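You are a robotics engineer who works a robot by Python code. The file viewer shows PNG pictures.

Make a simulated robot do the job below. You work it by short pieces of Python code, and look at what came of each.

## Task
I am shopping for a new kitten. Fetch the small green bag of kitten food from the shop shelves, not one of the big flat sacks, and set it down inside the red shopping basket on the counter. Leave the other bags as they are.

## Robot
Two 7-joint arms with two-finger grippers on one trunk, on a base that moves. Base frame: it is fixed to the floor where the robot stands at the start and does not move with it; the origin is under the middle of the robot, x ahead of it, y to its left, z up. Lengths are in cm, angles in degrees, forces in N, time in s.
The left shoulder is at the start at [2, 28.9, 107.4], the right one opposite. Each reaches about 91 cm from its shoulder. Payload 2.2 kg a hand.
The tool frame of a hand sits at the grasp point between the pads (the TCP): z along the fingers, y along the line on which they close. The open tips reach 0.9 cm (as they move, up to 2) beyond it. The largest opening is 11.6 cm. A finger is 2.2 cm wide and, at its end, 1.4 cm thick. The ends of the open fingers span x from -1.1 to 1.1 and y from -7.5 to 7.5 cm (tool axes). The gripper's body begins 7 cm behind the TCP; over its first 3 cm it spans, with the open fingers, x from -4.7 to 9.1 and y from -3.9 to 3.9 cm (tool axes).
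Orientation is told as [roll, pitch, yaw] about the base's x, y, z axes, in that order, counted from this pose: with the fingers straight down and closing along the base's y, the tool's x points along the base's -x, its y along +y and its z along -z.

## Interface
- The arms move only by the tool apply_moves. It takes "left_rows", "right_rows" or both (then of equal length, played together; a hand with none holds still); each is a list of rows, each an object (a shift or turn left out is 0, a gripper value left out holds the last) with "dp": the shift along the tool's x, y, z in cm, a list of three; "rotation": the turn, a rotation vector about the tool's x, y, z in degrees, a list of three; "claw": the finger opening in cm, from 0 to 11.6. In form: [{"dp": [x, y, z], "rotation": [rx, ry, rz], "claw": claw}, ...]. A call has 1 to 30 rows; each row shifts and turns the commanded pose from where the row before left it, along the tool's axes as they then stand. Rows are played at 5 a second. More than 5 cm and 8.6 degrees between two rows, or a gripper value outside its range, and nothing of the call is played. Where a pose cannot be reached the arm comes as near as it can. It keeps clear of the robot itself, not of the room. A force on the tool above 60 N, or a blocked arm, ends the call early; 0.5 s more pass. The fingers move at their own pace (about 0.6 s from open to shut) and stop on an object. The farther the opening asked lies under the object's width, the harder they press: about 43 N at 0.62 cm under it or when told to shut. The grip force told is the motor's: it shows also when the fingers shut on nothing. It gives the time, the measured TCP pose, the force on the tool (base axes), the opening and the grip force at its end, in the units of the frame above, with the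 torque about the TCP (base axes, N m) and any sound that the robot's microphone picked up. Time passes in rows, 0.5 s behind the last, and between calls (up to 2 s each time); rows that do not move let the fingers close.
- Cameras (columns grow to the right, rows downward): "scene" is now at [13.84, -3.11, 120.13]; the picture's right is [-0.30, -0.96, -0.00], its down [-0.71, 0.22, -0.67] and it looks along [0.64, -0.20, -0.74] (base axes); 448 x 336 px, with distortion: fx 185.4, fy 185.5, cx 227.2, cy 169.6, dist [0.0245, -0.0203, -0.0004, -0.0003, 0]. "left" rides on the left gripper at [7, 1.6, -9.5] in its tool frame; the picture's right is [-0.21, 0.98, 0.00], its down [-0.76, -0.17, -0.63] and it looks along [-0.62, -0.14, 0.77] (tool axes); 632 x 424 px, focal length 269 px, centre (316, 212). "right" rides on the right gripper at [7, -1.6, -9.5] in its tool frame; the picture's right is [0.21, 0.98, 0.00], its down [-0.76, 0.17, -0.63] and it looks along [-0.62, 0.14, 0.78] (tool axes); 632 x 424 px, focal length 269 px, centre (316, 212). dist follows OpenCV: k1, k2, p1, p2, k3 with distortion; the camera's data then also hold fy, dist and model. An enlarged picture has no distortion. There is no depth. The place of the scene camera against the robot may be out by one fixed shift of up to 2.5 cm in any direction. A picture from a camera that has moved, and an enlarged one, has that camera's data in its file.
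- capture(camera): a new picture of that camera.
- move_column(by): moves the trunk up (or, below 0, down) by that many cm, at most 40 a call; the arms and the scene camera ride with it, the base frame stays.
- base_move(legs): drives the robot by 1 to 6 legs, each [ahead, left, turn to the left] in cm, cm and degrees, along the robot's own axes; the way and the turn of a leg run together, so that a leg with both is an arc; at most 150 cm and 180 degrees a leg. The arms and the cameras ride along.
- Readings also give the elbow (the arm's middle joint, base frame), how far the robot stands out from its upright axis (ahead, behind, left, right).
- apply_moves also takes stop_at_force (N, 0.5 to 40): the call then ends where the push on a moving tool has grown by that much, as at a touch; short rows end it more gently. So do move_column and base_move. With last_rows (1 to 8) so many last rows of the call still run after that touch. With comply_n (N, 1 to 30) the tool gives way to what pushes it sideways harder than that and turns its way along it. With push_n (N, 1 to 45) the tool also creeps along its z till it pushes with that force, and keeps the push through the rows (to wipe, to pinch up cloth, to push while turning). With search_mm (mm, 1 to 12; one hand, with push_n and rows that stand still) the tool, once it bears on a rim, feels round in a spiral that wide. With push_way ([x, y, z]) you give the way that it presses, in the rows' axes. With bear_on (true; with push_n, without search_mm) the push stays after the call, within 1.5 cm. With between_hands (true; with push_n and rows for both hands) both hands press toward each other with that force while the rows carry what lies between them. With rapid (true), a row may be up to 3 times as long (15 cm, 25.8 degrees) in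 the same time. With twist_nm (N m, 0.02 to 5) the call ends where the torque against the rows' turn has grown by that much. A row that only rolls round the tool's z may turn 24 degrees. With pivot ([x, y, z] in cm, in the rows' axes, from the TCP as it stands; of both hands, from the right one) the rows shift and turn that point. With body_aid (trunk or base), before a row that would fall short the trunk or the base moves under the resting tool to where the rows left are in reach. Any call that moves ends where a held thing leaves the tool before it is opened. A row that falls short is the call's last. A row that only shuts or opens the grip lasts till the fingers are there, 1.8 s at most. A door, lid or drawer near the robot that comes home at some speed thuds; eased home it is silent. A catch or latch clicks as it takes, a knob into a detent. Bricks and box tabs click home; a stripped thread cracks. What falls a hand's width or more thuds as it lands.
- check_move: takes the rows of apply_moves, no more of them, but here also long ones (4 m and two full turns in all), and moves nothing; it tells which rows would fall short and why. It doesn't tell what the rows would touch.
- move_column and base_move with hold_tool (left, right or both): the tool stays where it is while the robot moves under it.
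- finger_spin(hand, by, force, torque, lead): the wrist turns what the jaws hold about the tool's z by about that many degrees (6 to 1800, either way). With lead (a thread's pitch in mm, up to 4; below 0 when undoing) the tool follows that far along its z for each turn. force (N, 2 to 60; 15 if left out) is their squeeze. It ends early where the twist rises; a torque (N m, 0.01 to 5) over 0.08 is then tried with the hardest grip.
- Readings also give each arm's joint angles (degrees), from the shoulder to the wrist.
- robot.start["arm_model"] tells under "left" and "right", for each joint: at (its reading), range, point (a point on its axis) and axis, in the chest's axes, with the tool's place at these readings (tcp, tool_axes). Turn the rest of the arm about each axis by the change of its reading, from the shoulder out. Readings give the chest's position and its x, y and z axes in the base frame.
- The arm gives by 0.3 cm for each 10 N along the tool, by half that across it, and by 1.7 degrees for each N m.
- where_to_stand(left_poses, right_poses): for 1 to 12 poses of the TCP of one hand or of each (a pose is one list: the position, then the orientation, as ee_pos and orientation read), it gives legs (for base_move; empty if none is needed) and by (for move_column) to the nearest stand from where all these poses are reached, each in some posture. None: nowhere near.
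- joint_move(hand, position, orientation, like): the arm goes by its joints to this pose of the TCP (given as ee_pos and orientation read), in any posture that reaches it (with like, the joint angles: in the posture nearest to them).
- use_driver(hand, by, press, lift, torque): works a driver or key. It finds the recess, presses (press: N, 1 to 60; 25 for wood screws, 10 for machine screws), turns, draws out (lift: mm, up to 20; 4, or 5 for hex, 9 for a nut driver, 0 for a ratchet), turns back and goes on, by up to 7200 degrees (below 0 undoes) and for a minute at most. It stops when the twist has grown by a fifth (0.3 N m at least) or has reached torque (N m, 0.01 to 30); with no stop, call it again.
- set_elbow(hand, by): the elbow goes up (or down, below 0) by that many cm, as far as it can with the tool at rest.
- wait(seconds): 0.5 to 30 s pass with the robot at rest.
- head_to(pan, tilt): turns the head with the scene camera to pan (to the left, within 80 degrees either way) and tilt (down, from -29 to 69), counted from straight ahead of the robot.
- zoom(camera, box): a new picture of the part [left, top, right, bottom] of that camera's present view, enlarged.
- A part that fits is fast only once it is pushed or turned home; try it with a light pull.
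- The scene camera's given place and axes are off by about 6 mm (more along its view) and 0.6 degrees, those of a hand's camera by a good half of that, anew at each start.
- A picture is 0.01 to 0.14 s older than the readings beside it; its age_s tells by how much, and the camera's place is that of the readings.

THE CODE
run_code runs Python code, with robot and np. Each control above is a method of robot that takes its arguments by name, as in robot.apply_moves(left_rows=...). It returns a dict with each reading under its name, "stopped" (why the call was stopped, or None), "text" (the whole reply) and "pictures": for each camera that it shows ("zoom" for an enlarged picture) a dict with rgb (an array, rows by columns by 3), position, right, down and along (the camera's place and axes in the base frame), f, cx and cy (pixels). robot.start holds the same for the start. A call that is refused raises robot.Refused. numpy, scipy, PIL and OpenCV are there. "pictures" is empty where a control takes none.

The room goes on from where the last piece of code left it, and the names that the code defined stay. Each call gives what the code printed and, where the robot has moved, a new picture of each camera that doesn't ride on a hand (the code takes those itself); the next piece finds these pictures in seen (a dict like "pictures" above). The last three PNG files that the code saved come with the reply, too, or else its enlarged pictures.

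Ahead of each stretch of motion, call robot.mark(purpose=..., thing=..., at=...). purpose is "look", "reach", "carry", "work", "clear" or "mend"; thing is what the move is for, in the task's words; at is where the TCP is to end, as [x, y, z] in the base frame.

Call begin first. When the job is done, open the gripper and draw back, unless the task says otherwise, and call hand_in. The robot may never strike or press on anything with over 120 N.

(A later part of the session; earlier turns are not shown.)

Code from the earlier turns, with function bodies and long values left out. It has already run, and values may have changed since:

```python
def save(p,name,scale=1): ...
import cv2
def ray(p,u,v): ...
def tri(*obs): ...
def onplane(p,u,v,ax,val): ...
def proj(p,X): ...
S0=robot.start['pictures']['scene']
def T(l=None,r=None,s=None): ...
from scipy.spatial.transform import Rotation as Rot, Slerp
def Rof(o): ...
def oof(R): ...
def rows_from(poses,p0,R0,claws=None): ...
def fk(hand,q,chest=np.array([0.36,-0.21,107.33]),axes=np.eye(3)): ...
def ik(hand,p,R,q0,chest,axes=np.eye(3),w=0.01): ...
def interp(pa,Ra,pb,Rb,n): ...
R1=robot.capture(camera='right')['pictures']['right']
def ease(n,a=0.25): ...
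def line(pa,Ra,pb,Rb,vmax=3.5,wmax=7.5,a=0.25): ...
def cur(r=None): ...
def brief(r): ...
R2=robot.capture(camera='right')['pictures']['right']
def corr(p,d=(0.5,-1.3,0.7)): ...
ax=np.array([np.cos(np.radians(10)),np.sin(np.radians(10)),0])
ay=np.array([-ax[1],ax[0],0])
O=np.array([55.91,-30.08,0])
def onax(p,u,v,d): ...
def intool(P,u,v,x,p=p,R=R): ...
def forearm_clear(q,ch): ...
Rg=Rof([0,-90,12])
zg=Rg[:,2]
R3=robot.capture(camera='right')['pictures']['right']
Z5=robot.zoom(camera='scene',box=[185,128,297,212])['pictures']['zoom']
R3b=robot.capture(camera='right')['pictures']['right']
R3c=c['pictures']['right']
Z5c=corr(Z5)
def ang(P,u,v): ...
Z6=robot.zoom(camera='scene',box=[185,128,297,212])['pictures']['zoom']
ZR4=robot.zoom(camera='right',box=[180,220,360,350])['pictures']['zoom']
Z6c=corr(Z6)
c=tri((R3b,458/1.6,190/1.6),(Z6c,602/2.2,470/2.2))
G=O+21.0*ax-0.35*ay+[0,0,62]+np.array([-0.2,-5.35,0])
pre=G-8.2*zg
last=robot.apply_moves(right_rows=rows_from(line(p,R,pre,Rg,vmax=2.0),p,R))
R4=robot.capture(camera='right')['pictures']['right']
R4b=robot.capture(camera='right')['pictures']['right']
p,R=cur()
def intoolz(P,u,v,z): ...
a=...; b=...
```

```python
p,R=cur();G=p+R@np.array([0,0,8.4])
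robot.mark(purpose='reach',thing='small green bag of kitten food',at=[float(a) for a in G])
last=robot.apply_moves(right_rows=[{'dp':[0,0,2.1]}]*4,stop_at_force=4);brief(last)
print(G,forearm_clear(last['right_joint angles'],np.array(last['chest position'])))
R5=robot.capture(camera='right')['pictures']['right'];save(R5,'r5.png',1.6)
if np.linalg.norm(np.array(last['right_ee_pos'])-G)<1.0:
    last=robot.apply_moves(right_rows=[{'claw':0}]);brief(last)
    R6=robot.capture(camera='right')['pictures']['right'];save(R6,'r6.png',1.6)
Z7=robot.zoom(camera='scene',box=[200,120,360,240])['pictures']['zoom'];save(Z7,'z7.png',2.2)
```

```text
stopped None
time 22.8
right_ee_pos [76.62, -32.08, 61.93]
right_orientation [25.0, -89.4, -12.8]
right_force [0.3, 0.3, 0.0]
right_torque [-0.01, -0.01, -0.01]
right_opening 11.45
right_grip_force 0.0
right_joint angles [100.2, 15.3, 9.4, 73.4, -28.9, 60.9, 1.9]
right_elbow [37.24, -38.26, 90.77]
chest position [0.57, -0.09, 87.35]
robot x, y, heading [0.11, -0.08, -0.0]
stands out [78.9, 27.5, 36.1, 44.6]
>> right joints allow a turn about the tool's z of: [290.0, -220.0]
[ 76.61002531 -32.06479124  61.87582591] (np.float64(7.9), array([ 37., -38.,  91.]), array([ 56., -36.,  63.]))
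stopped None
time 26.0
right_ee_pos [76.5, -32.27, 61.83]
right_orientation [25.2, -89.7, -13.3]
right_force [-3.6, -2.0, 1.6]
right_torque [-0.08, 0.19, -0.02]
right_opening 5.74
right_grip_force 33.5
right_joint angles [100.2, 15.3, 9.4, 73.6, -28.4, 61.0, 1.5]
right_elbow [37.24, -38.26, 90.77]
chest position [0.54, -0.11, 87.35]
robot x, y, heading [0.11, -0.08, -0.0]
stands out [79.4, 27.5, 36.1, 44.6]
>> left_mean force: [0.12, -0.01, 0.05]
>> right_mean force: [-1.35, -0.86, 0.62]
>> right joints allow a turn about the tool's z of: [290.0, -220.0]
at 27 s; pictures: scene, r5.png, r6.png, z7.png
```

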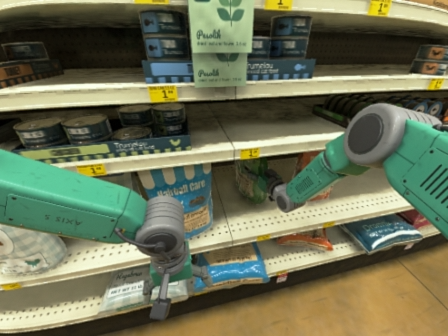

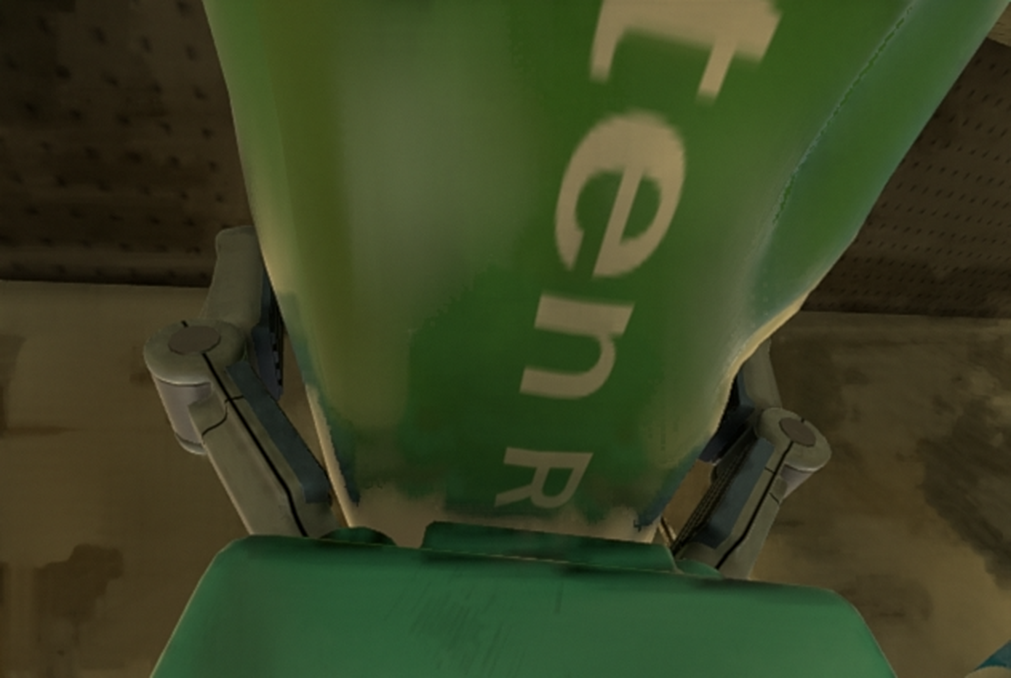

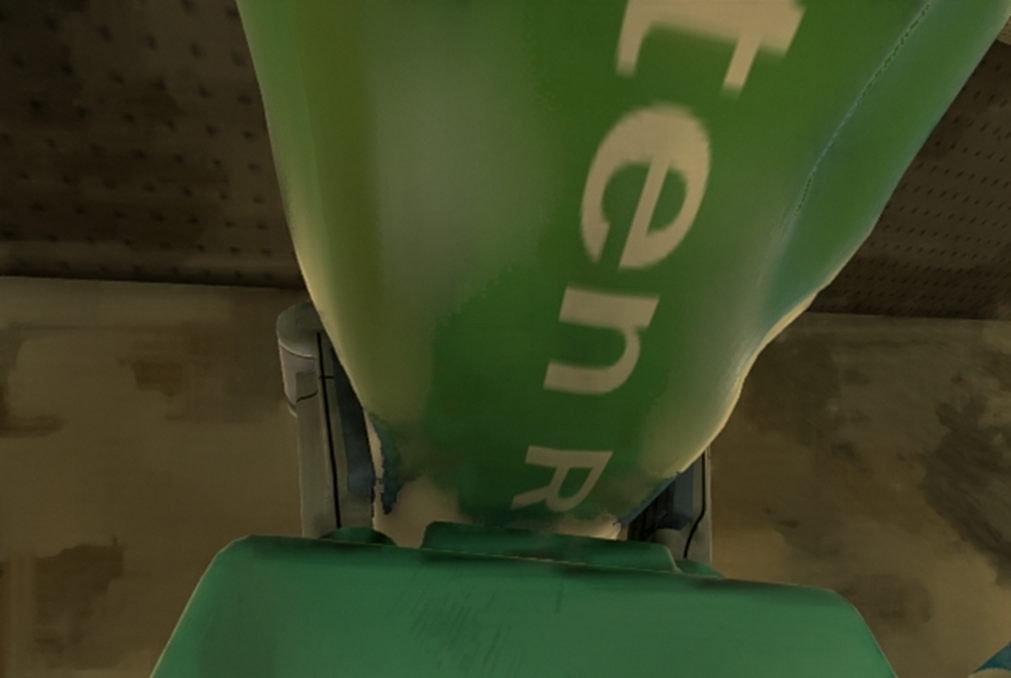

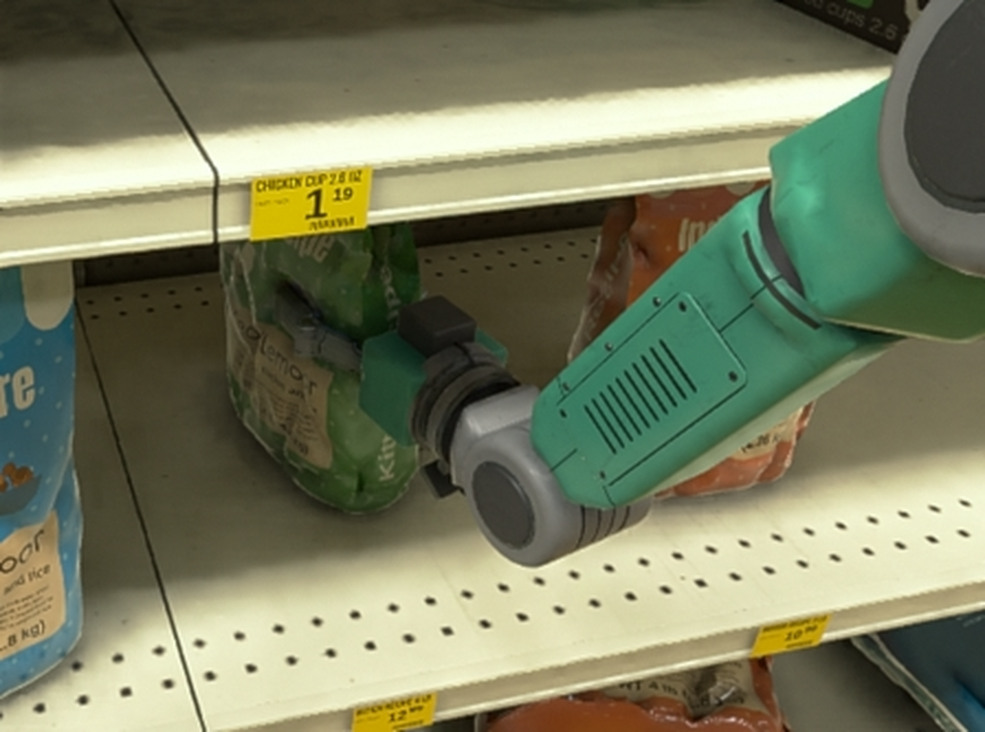

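```python
p,R=cur()
def rollz(R,a): return R@Rot.from_rotvec([0,0,a],degrees=True).as_matrix()
yg=Rg[:,1]
path=[]
for dz,a,dl in [(0.4,0,0),(0.9,-1,0),(1.3,-4,0.2),(1.6,-9,0.6),(1.8,-15,1.0),(2.0,-21,1.4),(2.1,-26,1.7),(2.2,-29,1.9),(2.2,-30,2.0)]:
    path.append((p+[0,0,dz]+dl*yg-zg*dl*1.0,rollz(R,a)))
robot.mark(purpose='carry',thing='small green bag of kitten food',at=[float(a) for a in path[-1][0]])
last=robot.apply_moves(right_rows=rows_from(path,p,R));brief(last)
R7=robot.capture(camera='right')['pictures']['right'];save(R7,'r7.png',1.2)
Z7=robot.zoom(camera='scene',box=[200,120,360,240])['pictures']['zoom'];save(Z7,'z7.png',2.2)
```

```text
stopped None
time 29.9
right_ee_pos [74.19, -30.64, 64.05]
right_orientation [-88.8, -60.2, 100.9]
right_force [-1.0, 0.0, -18.6]
right_torque [-0.03, 0.52, 0.01]
right_opening 5.42
right_grip_force 34.1
right_joint angles [106.7, 8.6, 0.9, 83.7, -21.7, 67.2, -25.0]
right_elbow [37.27, -34.12, 94.57]
chest position [0.74, -0.25, 87.32]
robot x, y, heading [0.11, -0.08, -0.0]
stands out [77.1, 27.5, 36.1, 40.1]
>> right joints allow a turn about the tool's z of: [330.0, -140.0]
at 30 s; pictures: scene, r7.png, z7.png
```

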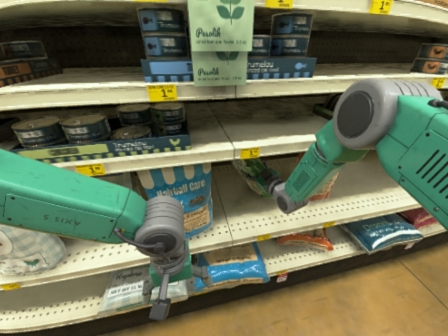

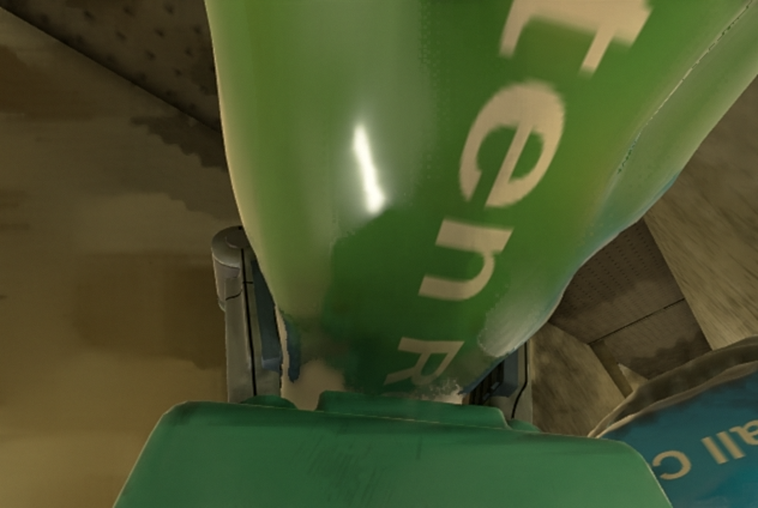

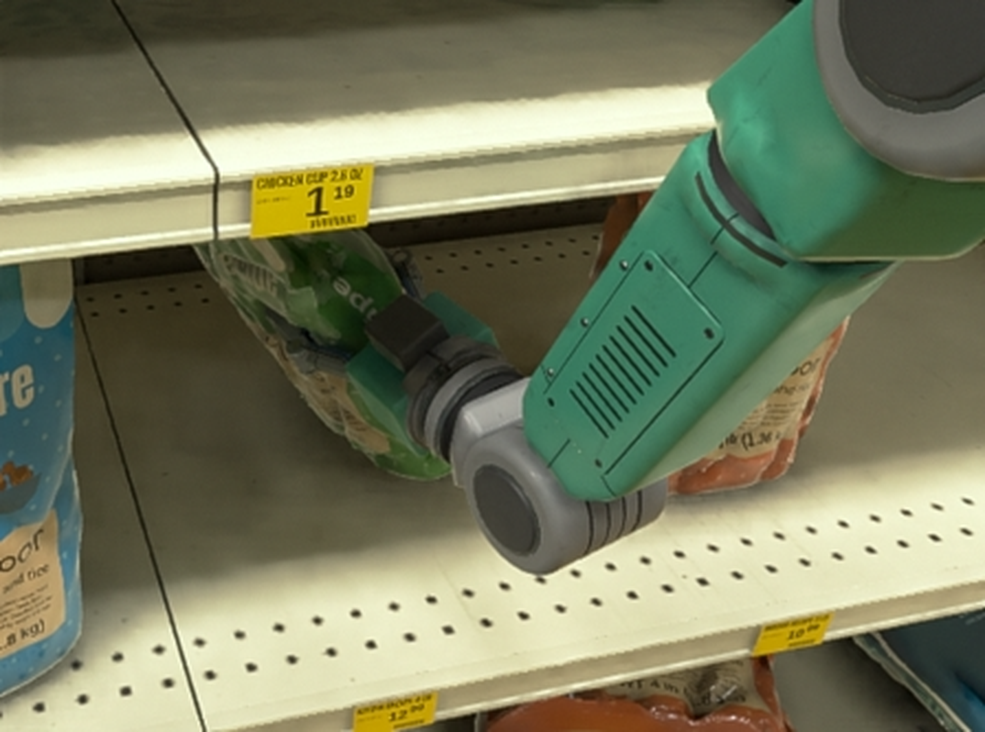

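```python
p,R=cur()
tgt=p-22*zg+[0,0,-0.5]
path=line(p,R,tgt,R,vmax=2.6)
# settle the half centimetre early, before the top reaches the lip
path=[(np.array([a[0],a[1],p[2]-0.5*min(1,(p[0]-a[0])/6)]),Q) for a,Q in path]
rows=rows_from(path,p,R);print(robot.check_move(right_rows=rows)['text'])
robot.mark(purpose='carry',thing='small green bag of kitten food',at=[float(a) for a in tgt])
last=robot.apply_moves(right_rows=rows);brief(last)
R8=robot.capture(camera='right')['pictures']['right'];save(R8,'r8.png',1.2)
Z8=robot.zoom(camera='scene',box=[180,110,400,275])['pictures']['zoom'];save(Z8,'z8.png',2.2)
```

```text
every row is in reach
stopped None
time 35.9
right_ee_pos [52.82, -35.0, 63.53]
right_orientation [-89.2, -60.1, 101.4]
right_force [-0.2, -0.4, -18.8]
right_torque [-0.01, 0.59, 0.02]
right_opening 5.04
right_grip_force 38.7
right_joint angles [112.3, 16.1, -8.1, 122.1, -30.5, 100.0, -34.4]
right_elbow [35.61, -39.23, 97.77]
chest position [0.58, -0.33, 87.15]
robot x, y, heading [0.11, -0.08, -0.0]
stands out [55.7, 27.5, 36.1, 46.0]
>> right joints allow a turn about the tool's z of: [250.0, -180.0]
at 36 s; pictures: scene, r8.png, z8.png
```

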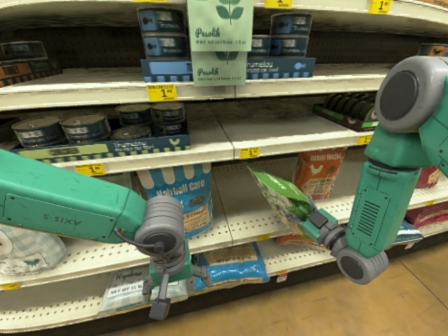

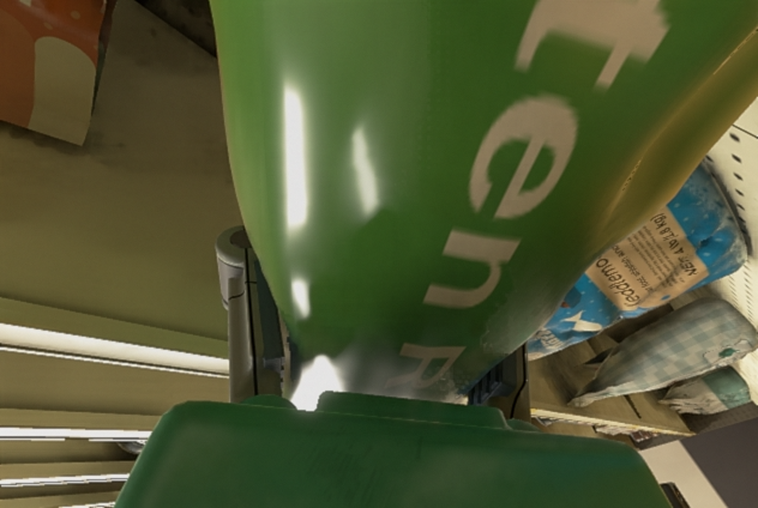

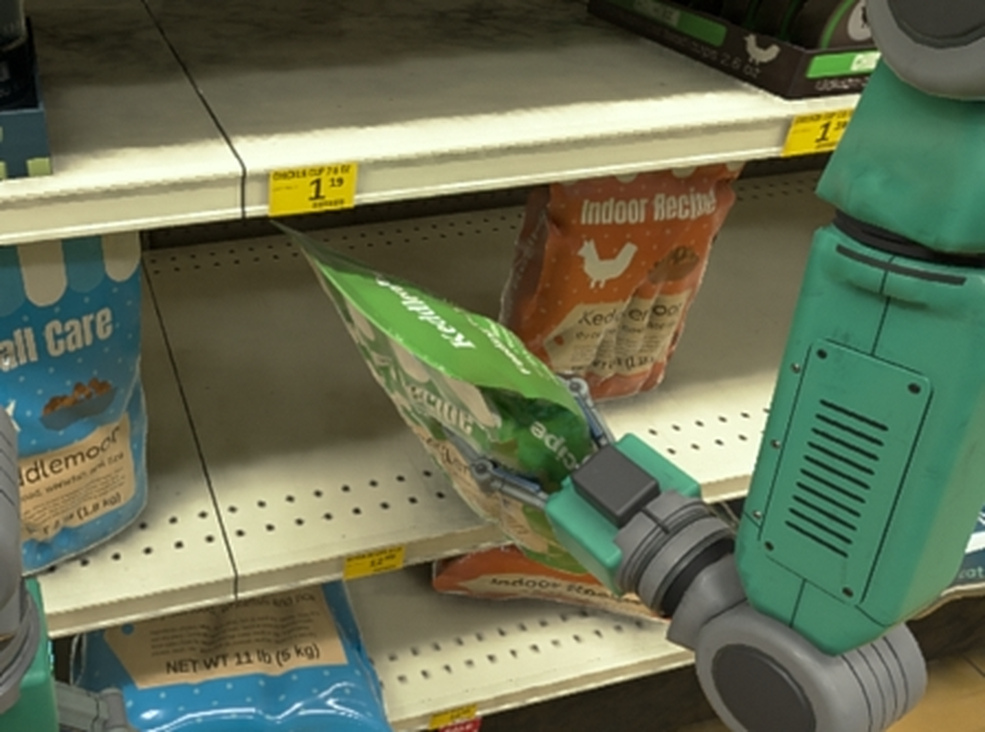

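```python
robot.mark(purpose='carry',thing='small green bag of kitten food',at=[22.8,-35,103.5])
last=robot.base_move(legs=[[-30,0,0]]);brief(last)
if last['stopped'] is None and last['right_force'][2]<-15:
    p,R=cur()
    path=line(p,R,p+[0,0,3],rollz(R,30),wmax=6)
    last=robot.apply_moves(right_rows=rows_from(path,p,R));brief(last)
    S9=robot.capture(camera='scene')['pictures']['scene'];save(S9,'s9.png',2.5)
    last=robot.move_column(by=40);brief(last)
R9=robot.capture(camera='right')['pictures']['right'];save(R9,'r9.png',1.2)
```

```text
stopped None
time 38.0
right_ee_pos [22.41, -35.1, 63.46]
right_orientation [-89.2, -60.1, 101.2]
right_force [-0.5, 1.3, -17.5]
right_torque [0.0, 0.54, 0.0]
right_opening 5.04
right_grip_force 38.0
right_joint angles [112.2, 16.1, -8.0, 122.1, -30.5, 100.0, -34.4]
right_elbow [5.22, -39.24, 97.41]
chest position [-29.62, -0.32, 87.15]
robot x, y, heading [-30.66, -0.31, -0.3]
stands out [55.7, 29.8, 36.1, 46.0]
stopped None
time 40.0
right_ee_pos [22.36, -35.08, 66.43]
right_orientation [-2.8, -89.7, 14.7]
right_force [-0.2, -1.7, -18.8]
right_torque [-0.09, 0.48, 0.0]
right_opening 4.98
right_grip_force 36.8
right_joint angles [118.7, 25.1, -4.0, 125.4, -35.9, 92.8, -12.4]
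right_elbow [2.04, -44.72, 100.29]
chest position [-29.63, -0.33, 87.15]
robot x, y, heading [-30.62, -0.31, -0.3]
stands out [55.7, 29.8, 36.1, 52.0]
>> right joints allow a turn about the tool's z of: [220.0, -160.0]
stopped None
time 46.8
right_ee_pos [22.58, -35.15, 106.4]
right_orientation [-17.2, -89.7, 29.3]
right_force [0.1, -0.5, -17.7]
right_torque [-0.11, 0.49, 0.06]
right_opening 4.96
right_grip_force 34.7
right_joint angles [118.6, 25.1, -4.0, 125.8, -35.9, 93.1, -12.7]
right_elbow [1.85, -44.56, 140.31]
chest position [-29.49, -0.46, 127.1]
robot x, y, heading [-30.62, -0.31, -0.3]
stands out [55.7, 29.8, 35.9, 52.1]
at 47 s; pictures: scene, s9.png, r9.png
```

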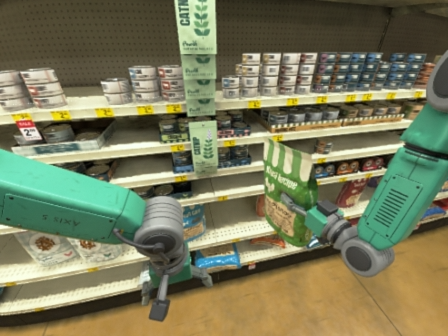

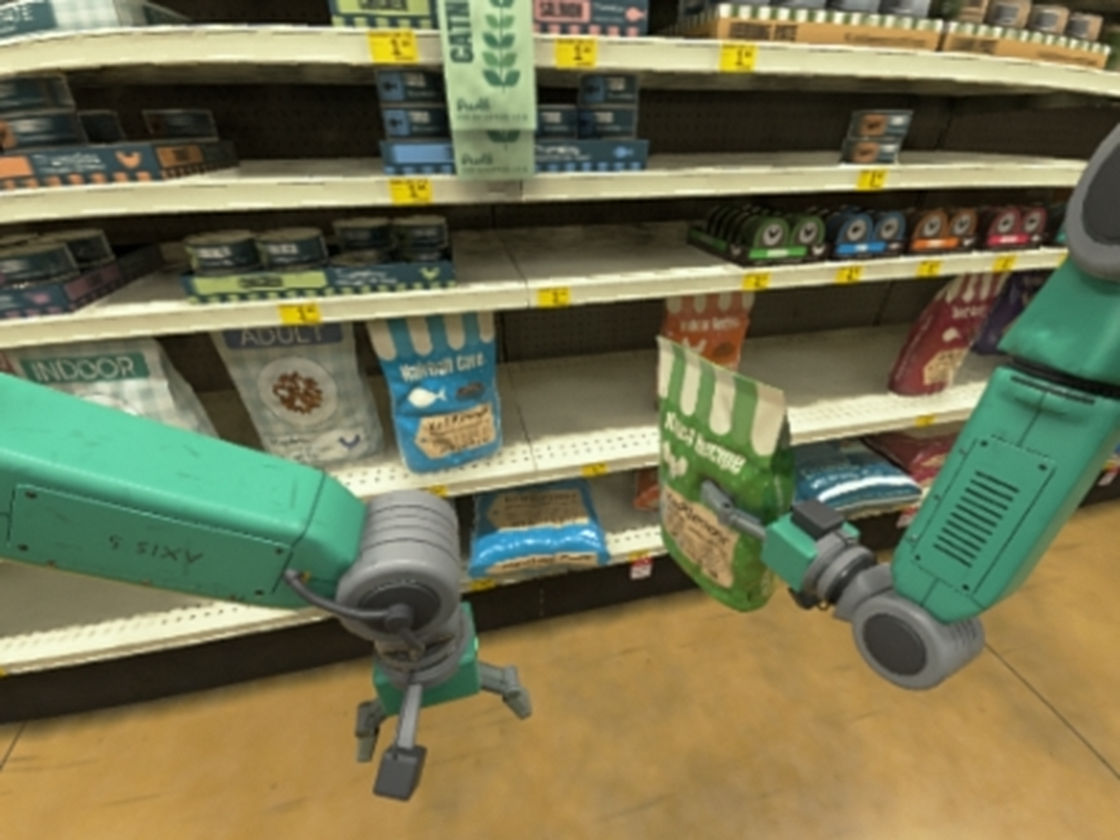

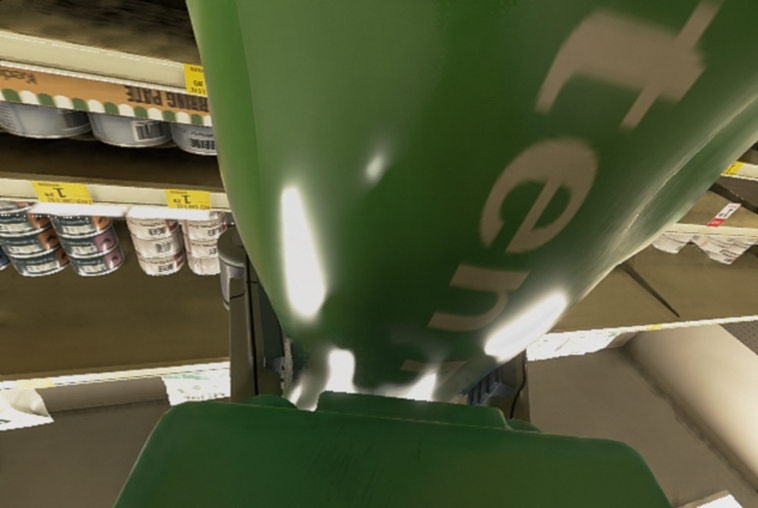

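```python
robot.mark(purpose='carry',thing='small green bag of kitten food',at=[-59,56,106.4])
last=robot.base_move(legs=[[0,0,150]]);brief(last)
S10=robot.capture(camera='scene')['pictures']['scene'];save(S10,'s10.png',2.5)
R10=robot.capture(camera='right')['pictures']['right'];save(R10,'r10.png',1.2)
```

```text
stopped None
time 53.5
right_ee_pos [-57.84, 57.3, 106.46]
right_orientation [3.1, -89.6, 158.2]
right_force [-0.6, -0.1, -18.6]
right_torque [-0.14, -0.51, 0.02]
right_opening 4.79
right_grip_force 36.5
right_joint angles [118.8, 25.2, -4.0, 125.9, -35.8, 93.0, -12.6]
right_elbow [-35.37, 54.87, 139.98]
chest position [-30.76, 0.72, 127.1]
robot x, y, heading [-30.57, 0.21, 149.2]
stands out [55.7, 29.7, 36.0, 52.1]
at 54 s; pictures: scene, s10.png, r10.png
```

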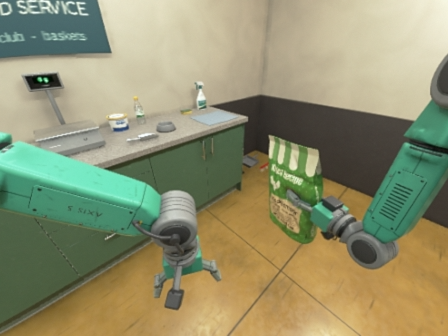

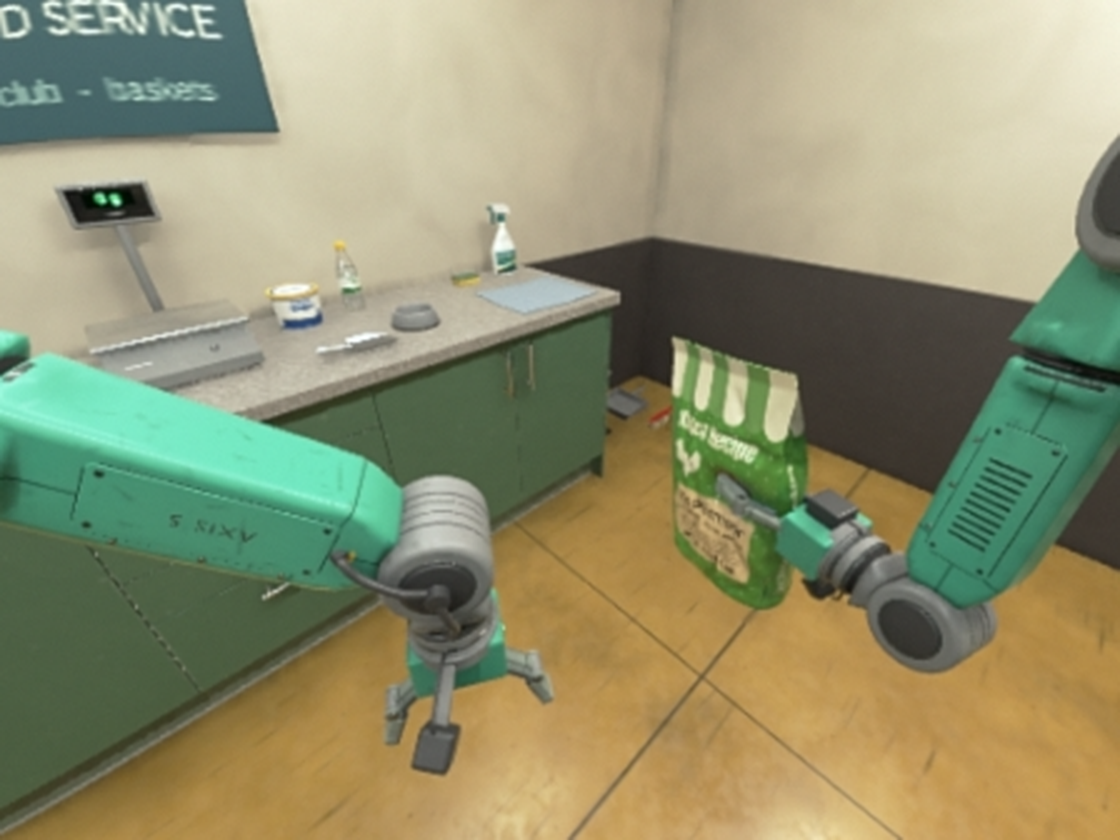

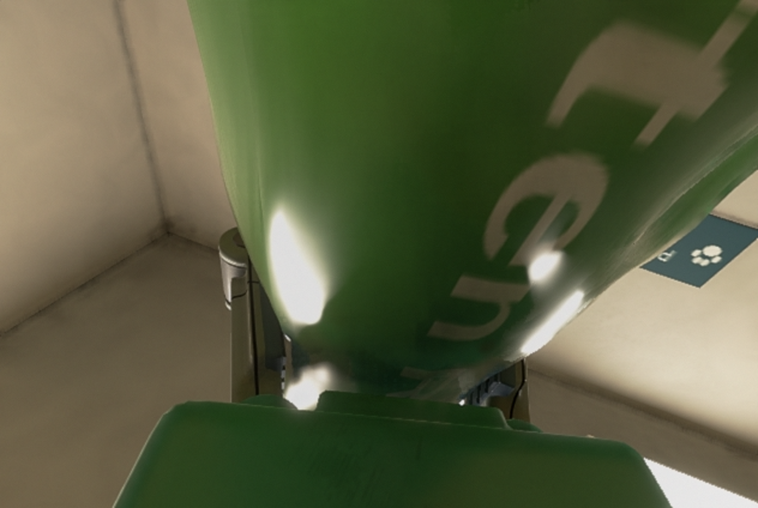

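```python
print([onplane(S10,u/2.5,v/2.5,2,0) for u,v in [(20,835),(300,652),(590,472)]])
fx=onplane(S10,300/2.5,652/2.5,2,0)[0]
assert fx<-130
robot.mark(purpose='carry',thing='small green bag of kitten food',at=[-83.5,35,106.4])
last=robot.base_move(legs=[[0,0,31]]);brief(last)
S11=robot.capture(camera='scene')['pictures']['scene'];save(S11,'s11.png',2.5)
```

```text
[array([-164.11,  -57.93,    0.  ]), array([-165.58,   13.25,    0.  ]), array([-160.83,  147.73,    0.  ])]
stopped None
time 56.1
right_ee_pos [-83.31, 34.98, 106.37]
right_orientation [-31.4, -89.4, -136.4]
right_force [-1.5, 0.3, -19.5]
right_torque [0.16, -0.46, -0.01]
right_opening 4.79
right_grip_force 35.7
right_joint angles [118.8, 25.1, -4.2, 125.9, -35.7, 93.0, -12.8]
right_elbow [-62.89, 44.55, 140.21]
chest position [-31.0, 0.6, 127.17]
robot x, y, heading [-30.48, 0.2, -179.8]
stands out [55.7, 29.9, 35.8, 52.2]
at 56 s; pictures: scene, s11.png
```

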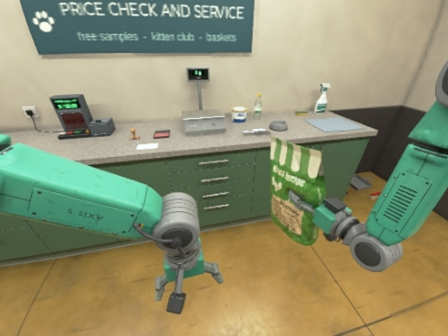

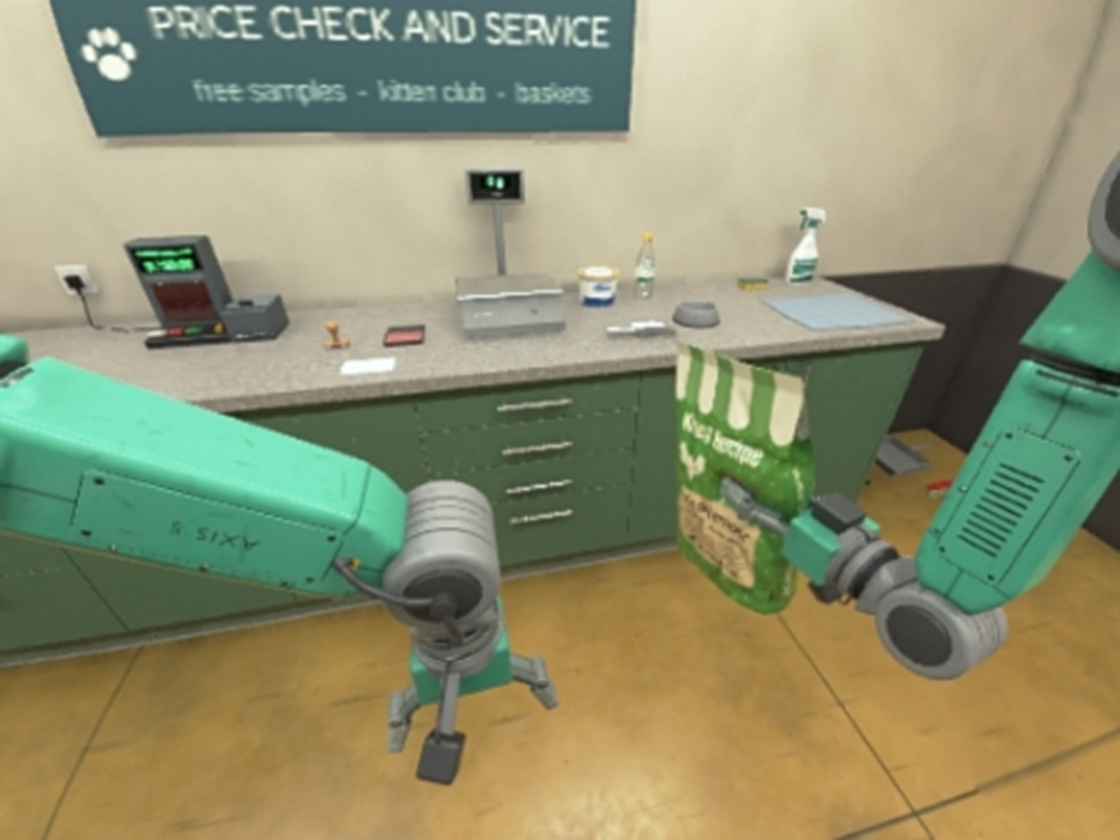

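```python
robot.mark(purpose='look',thing='red shopping basket on the counter',at=[-83.3,35,106.4])
last=robot.head_to(pan=22,tilt=30)
print(last['right_force'],last['right_opening'])
S12=robot.capture(camera='scene')['pictures']['scene'];save(S12,'s12.png',2.5)
L12=robot.capture(camera='left')['pictures']['left'];save(L12,'l12.png',1.4)
```

```text
[0.7, 0.5, -18.8] 4.79
at 58 s; pictures: scene, s12.png, l12.png
```

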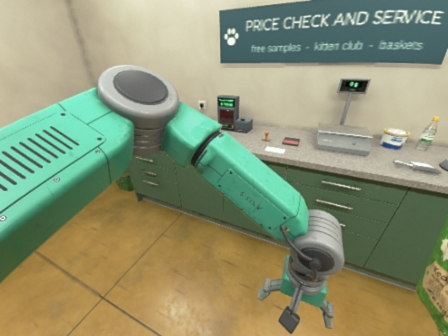

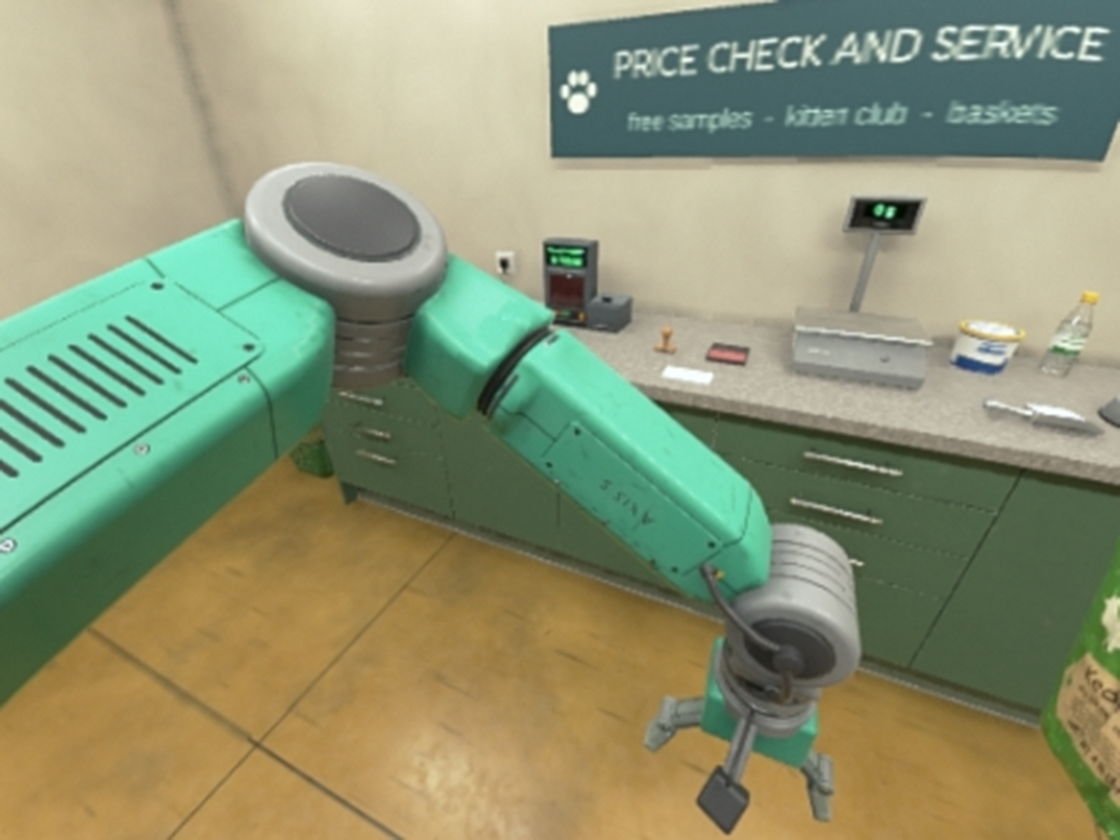

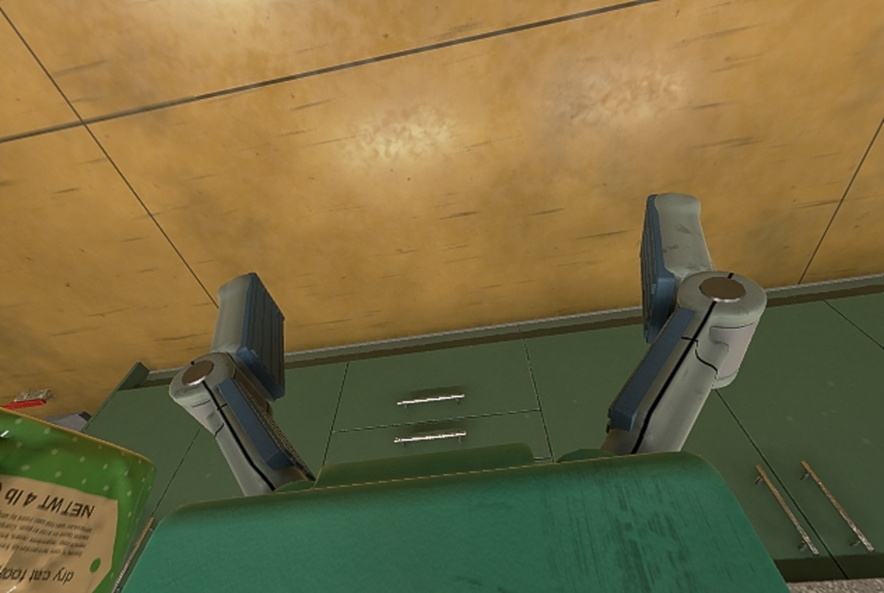

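```python
print('counter end',onplane(S12,347/2.5,503/2.5,2,0))
print('counter corner R',tri((S10,620/2.5,294/2.5),(S11,945/2.5,326/2.5)),onplane(S11,945/2.5,326/2.5,0,-155),onplane(S11,400/2.5,385/2.5,0,-155))
print('scanner',onplane(S11,145/2.5,345/2.5,2,88),'left limit seen',onplane(S11,30/2.5,345/2.5,2,88))
robot.mark(purpose='carry',thing='small green bag of kitten food',at=[-108,-105,106.4])
last=robot.base_move(legs=[[25,140,0]]);brief(last)
last=robot.head_to(pan=-10,tilt=30)
S13=robot.capture(camera='scene')['pictures']['scene'];save(S13,'s13.png',2.5)
R13=robot.capture(camera='right')['pictures']['right'];save(R13,'r13.png',1.2)
```

```text
counter end [-165.17 -167.36    0.  ]
counter corner R (array([-140.45,  136.97,   95.31]), [0.39, 0.39]) [-155.    157.4    88.46] [-155.    -11.01   89.7 ]
scanner [-204.73  -86.44   88.  ] left limit seen [-214.82 -122.13   88.  ]
stopped None
time 65.2
right_ee_pos [-107.45, -104.82, 106.32]
right_orientation [-35.3, -89.2, -132.4]
right_force [-0.5, -0.7, -17.4]
right_torque [0.09, -0.44, 0.01]
right_opening 4.79
right_grip_force 35.1
right_joint angles [118.7, 25.3, -4.4, 125.7, -36.0, 93.0, -12.6]
right_elbow [-87.01, -95.4, 140.22]
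chest position [-55.2, -139.7, 127.07]
robot x, y, heading [-54.38, -139.72, -179.5]
stands out [55.7, 29.7, 36.2, 51.8]
at 67 s; pictures: scene, s13.png, r13.png
```

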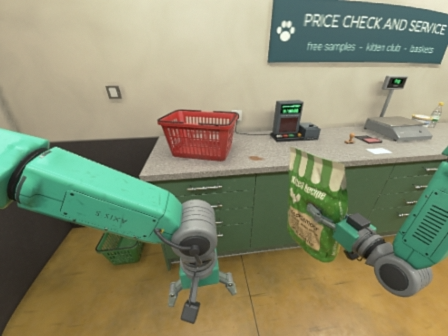

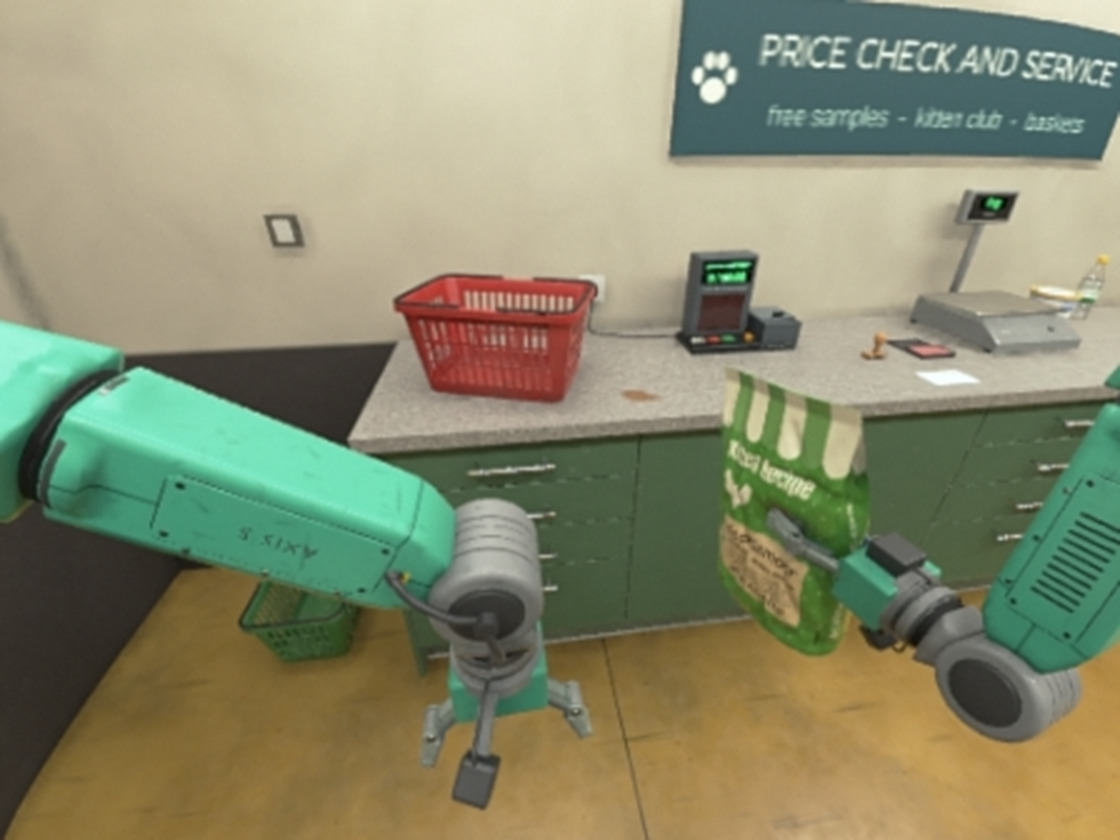

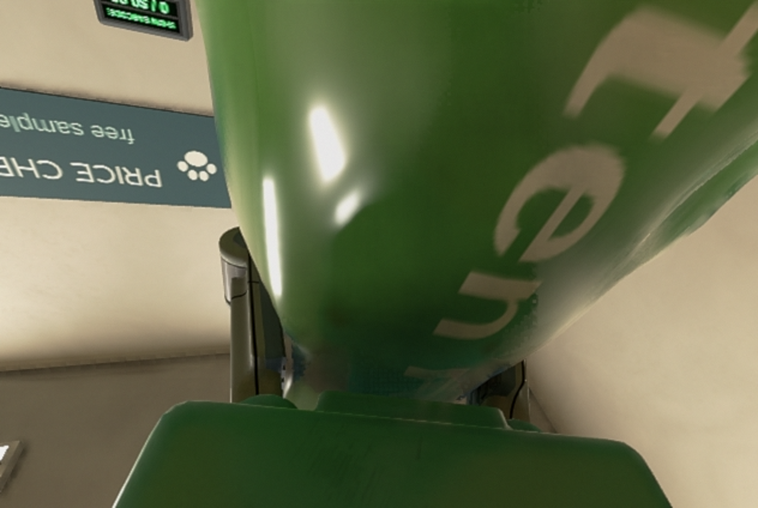

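```python
print(S13['position'],S11['position'],S12['position'])
for n,a,b,c in [('paper FL',(342,375),(661,376),(936,386)),('paper FR',(396,370),(711,384),(980,382)),('scanner base',(146,346),None,(690,354)),('stamp',(338,347),(665,351),(874,359)),('pad FL',(385,346),(707,361),(921,359))]:
    o=[(S11,a[0]/2.5,a[1]/2.5),(S13,c[0]/2.5,c[1]/2.5)]
    print(n,tri(*o))
ZB=robot.zoom(camera='scene',box=[132,92,260,188])['pictures']['zoom'];save(ZB,'zb.png',2.4)
ZG=robot.zoom(camera='scene',box=[250,135,430,270])['pictures']['zoom'];save(ZG,'zg.png',2.4)
L13=robot.capture(camera='left')['pictures']['left'];save(L13,'l13.png',1.6)
```

```text
[ -70.64 -137.25  143.31] [-46.21   3.49 142.89] [-45.85  -3.93 143.34]
paper FL (array([-162.35,  -25.02,   90.52]), [0.11, 0.11])
paper FR (array([-162.  ,  -12.1 ,   90.64]), [0.01, 0.01])
scanner base (array([-192.77,  -79.63,   91.5 ]), [0.31, 0.31])
stamp (array([-180.47,  -28.39,   90.92]), [0.14, 0.14])
pad FL (array([-177.53,  -15.67,   91.14]), [0.09, 0.09])
at 67 s; pictures: zb.png, zg.png, l13.png
```

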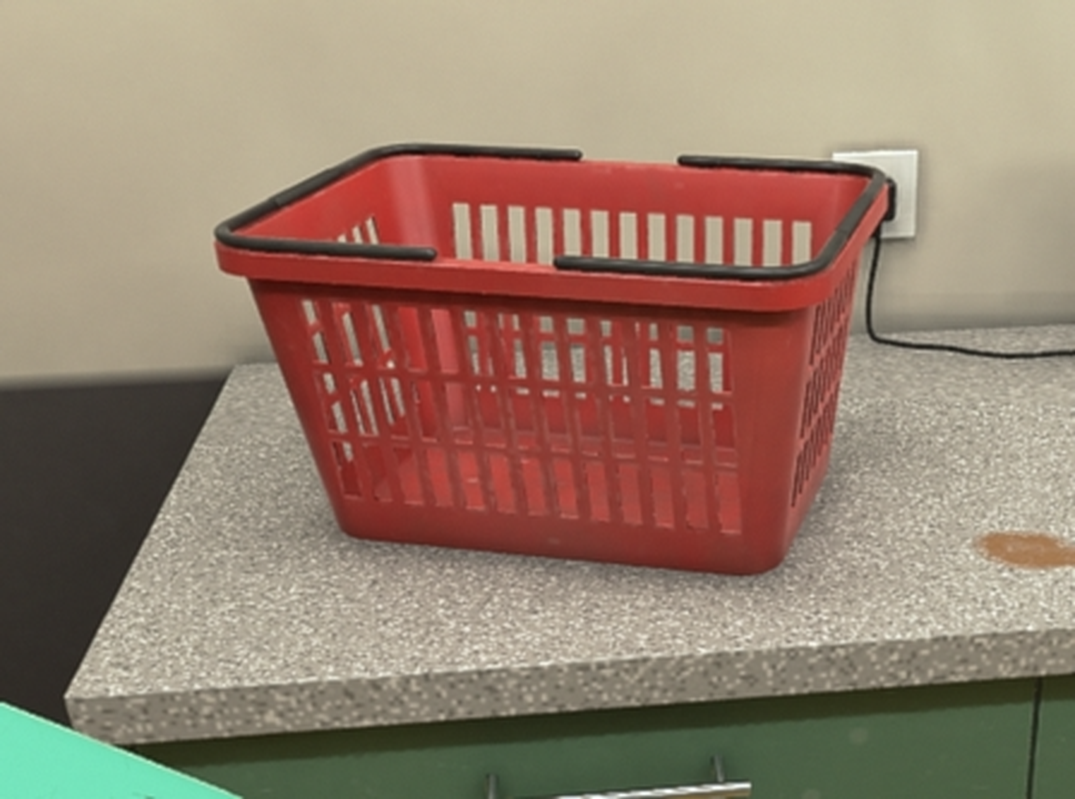

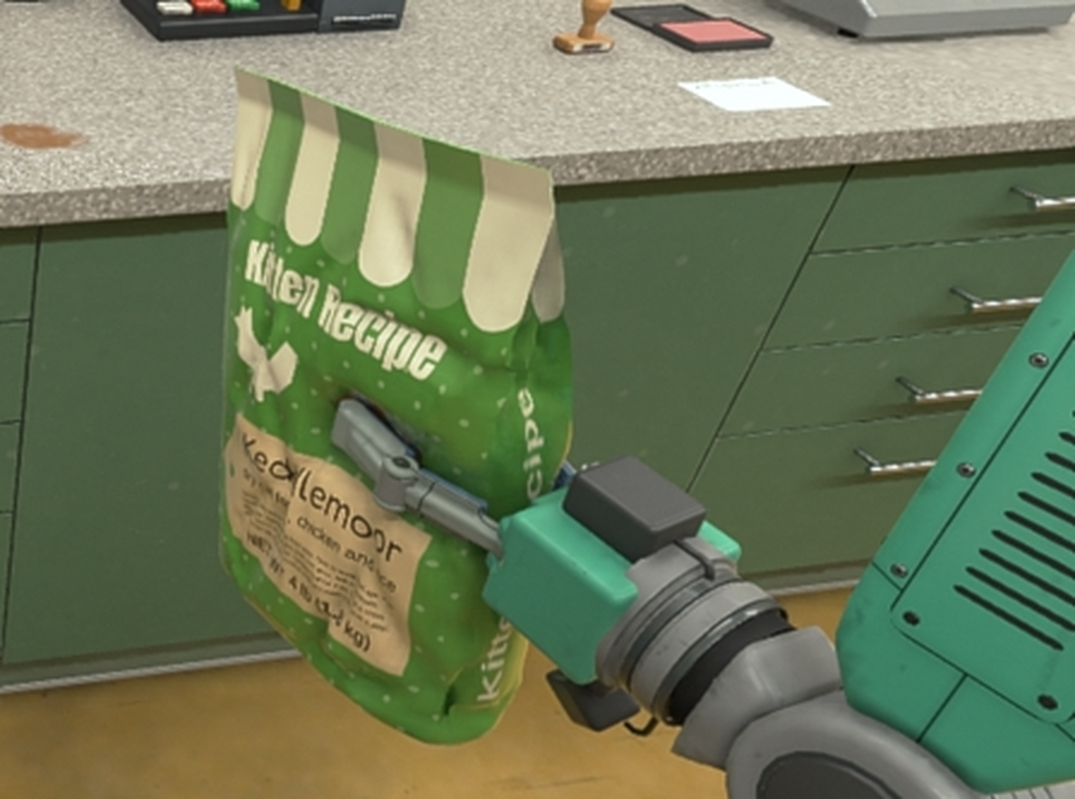

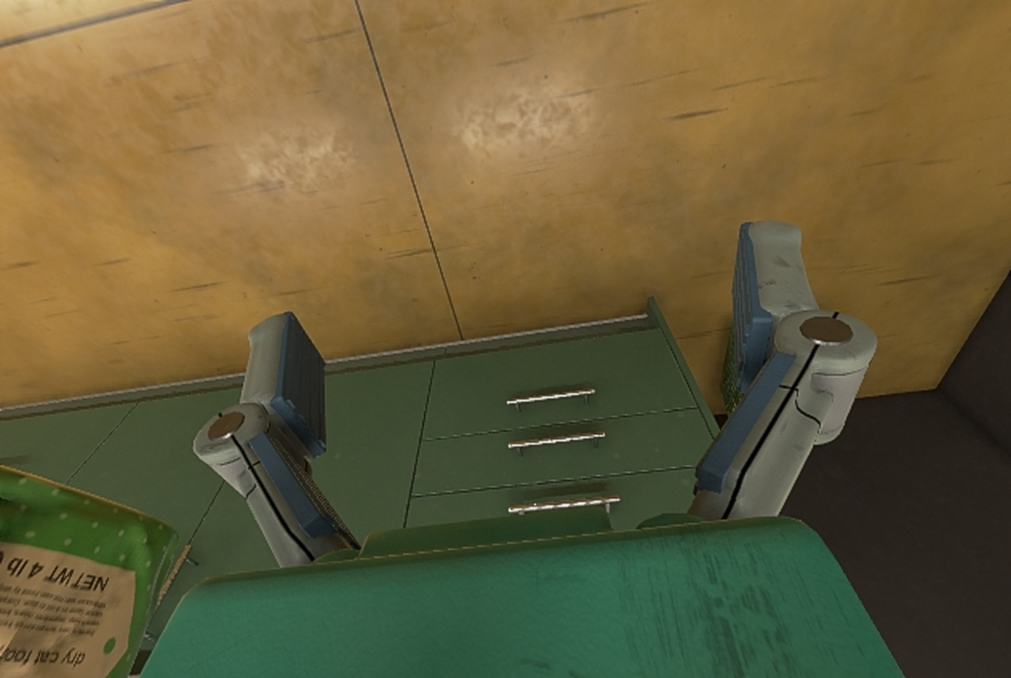

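```python
def corrh(P,r=None):
    h=np.radians((r or last)['robot x, y, heading'][2]);c,s=np.cos(h),np.sin(h)
    d=np.array([0.5,-1.3,0.7]);return corr(P,[c*d[0]-s*d[1],s*d[0]+c*d[1],d[2]])
ZBc=corrh(ZB);ZGc=corrh(ZG)
zc_=91.2
for n,uv in [('counter FL',(65,695)),('counter F',(1074,626)),('counter BL',(233,366)),('b FL',(345,538)),('b F',(745,576)),('b FR',(783,570)),('b BR',(830,462))]:
    print(n,onplane(ZBc,uv[0]/2.4,uv[1]/2.4,2,zc_))
for h in (113,114.5,116):
    print(h,[onplane(ZBc,uv[0]/2.4,uv[1]/2.4,2,h)[:2] for uv in [(200,246),(815,285),(897,176),(385,152),(495,264),(630,161)]])
p,R=cur()
def intooly(P,u,v,y):
    o,d=ray(P,u,v);o=R.T@(o-p);d=R.T@d;return (o+d*(y-o[1])/d[1]).round(1)
print('tip',proj(ZGc,p+R@[0,3.5,1.9])*2.4)
for n,uv,y in [('top far',(237,67),2),('top near',(551,168),1.5),('far mid',(224,330),2.5),('far bottom',(222,570),2.5),('bottom',(330,690),4),('near bottom',(450,745),1),('near bottom',(520,690),-3)]:
    print(n,intooly(ZGc,uv[0]/2.4,uv[1]/2.4,y))
for n,uv,y in [('far bottom',(178,530),1),('far bottom',(178,530),-2),('bottom',(0,465),3),('far',(130,677),2)]:
    print(n,intooly(L13,uv[0]/1.6,uv[1]/1.6,y))
print('cabinet foot',onplane(L13,652/1.6,297/1.6,2,0),onplane(L13,460/1.6,342/1.6,2,0),'handle',tri((L13,508/1.6,511/1.6),(corrh(S13),556/2.5,514/2.5)))
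print('wheel',onplane(S0,628/2.5,738/2.5,2,8),onplane(R1,640/1.6,52/1.6,2,8))
```

```text
counter FL [-161.8  -168.09   91.2 ]
counter F [-159.21 -101.66   91.2 ]
counter BL [-222.47 -165.96   91.2 ]
b FL [-181.87 -152.2    91.2 ]
b F [-170.41 -122.92   91.2 ]
b FR [-170.86 -120.03   91.2 ]
b BR [-189.56 -112.96   91.2 ]
113 [array([-185.66, -159.31]), array([-169.08, -118.05]), array([-196.63, -106.23]), array([-212.87, -148.04]), array([-177.55, -138.72]), array([-205.74, -127.34])]
114.5 [array([-180.12, -158.18]), array([-164.34, -118.92]), array([-190.56, -107.67]), array([-206.01, -147.45]), array([-172.41, -138.59]), array([-199.23, -127.76])]
116 [array([-174.58, -157.05]), array([-159.61, -119.78]), array([-184.49, -109.11]), array([-199.16, -146.87]), array([-167.26, -138.45]), array([-192.72, -128.17])]
tip [281.02238729 430.67994237]
top far [-15.9   2.   11.1]
top near [-18.3   1.5  -5.6]
far mid [-1.7  2.5  8.1]
far bottom [13.4  2.5  4.7]
bottom [11.   4.  -5.2]
near bottom [10.8  1.  -9.7]
near bottom [ 9.1 -3.  -9.6]
far bottom [17.1  1.   9.3]
far bottom [18.5 -2.  10.9]
bottom [14.9  3.  -3.5]
far [ 7.5  2.  11.2]
cabinet foot [-165.94 -169.38    0.  ] [-170.61 -108.91    0.  ] handle (array([-161.54, -125.05,   64.45]), [1.25, 1.25])
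wheel [ 25.43 -19.33   8.  ] [ 27.87 -19.17   8.  ]
at 67 s; pictures: none, as the robot has not moved
```

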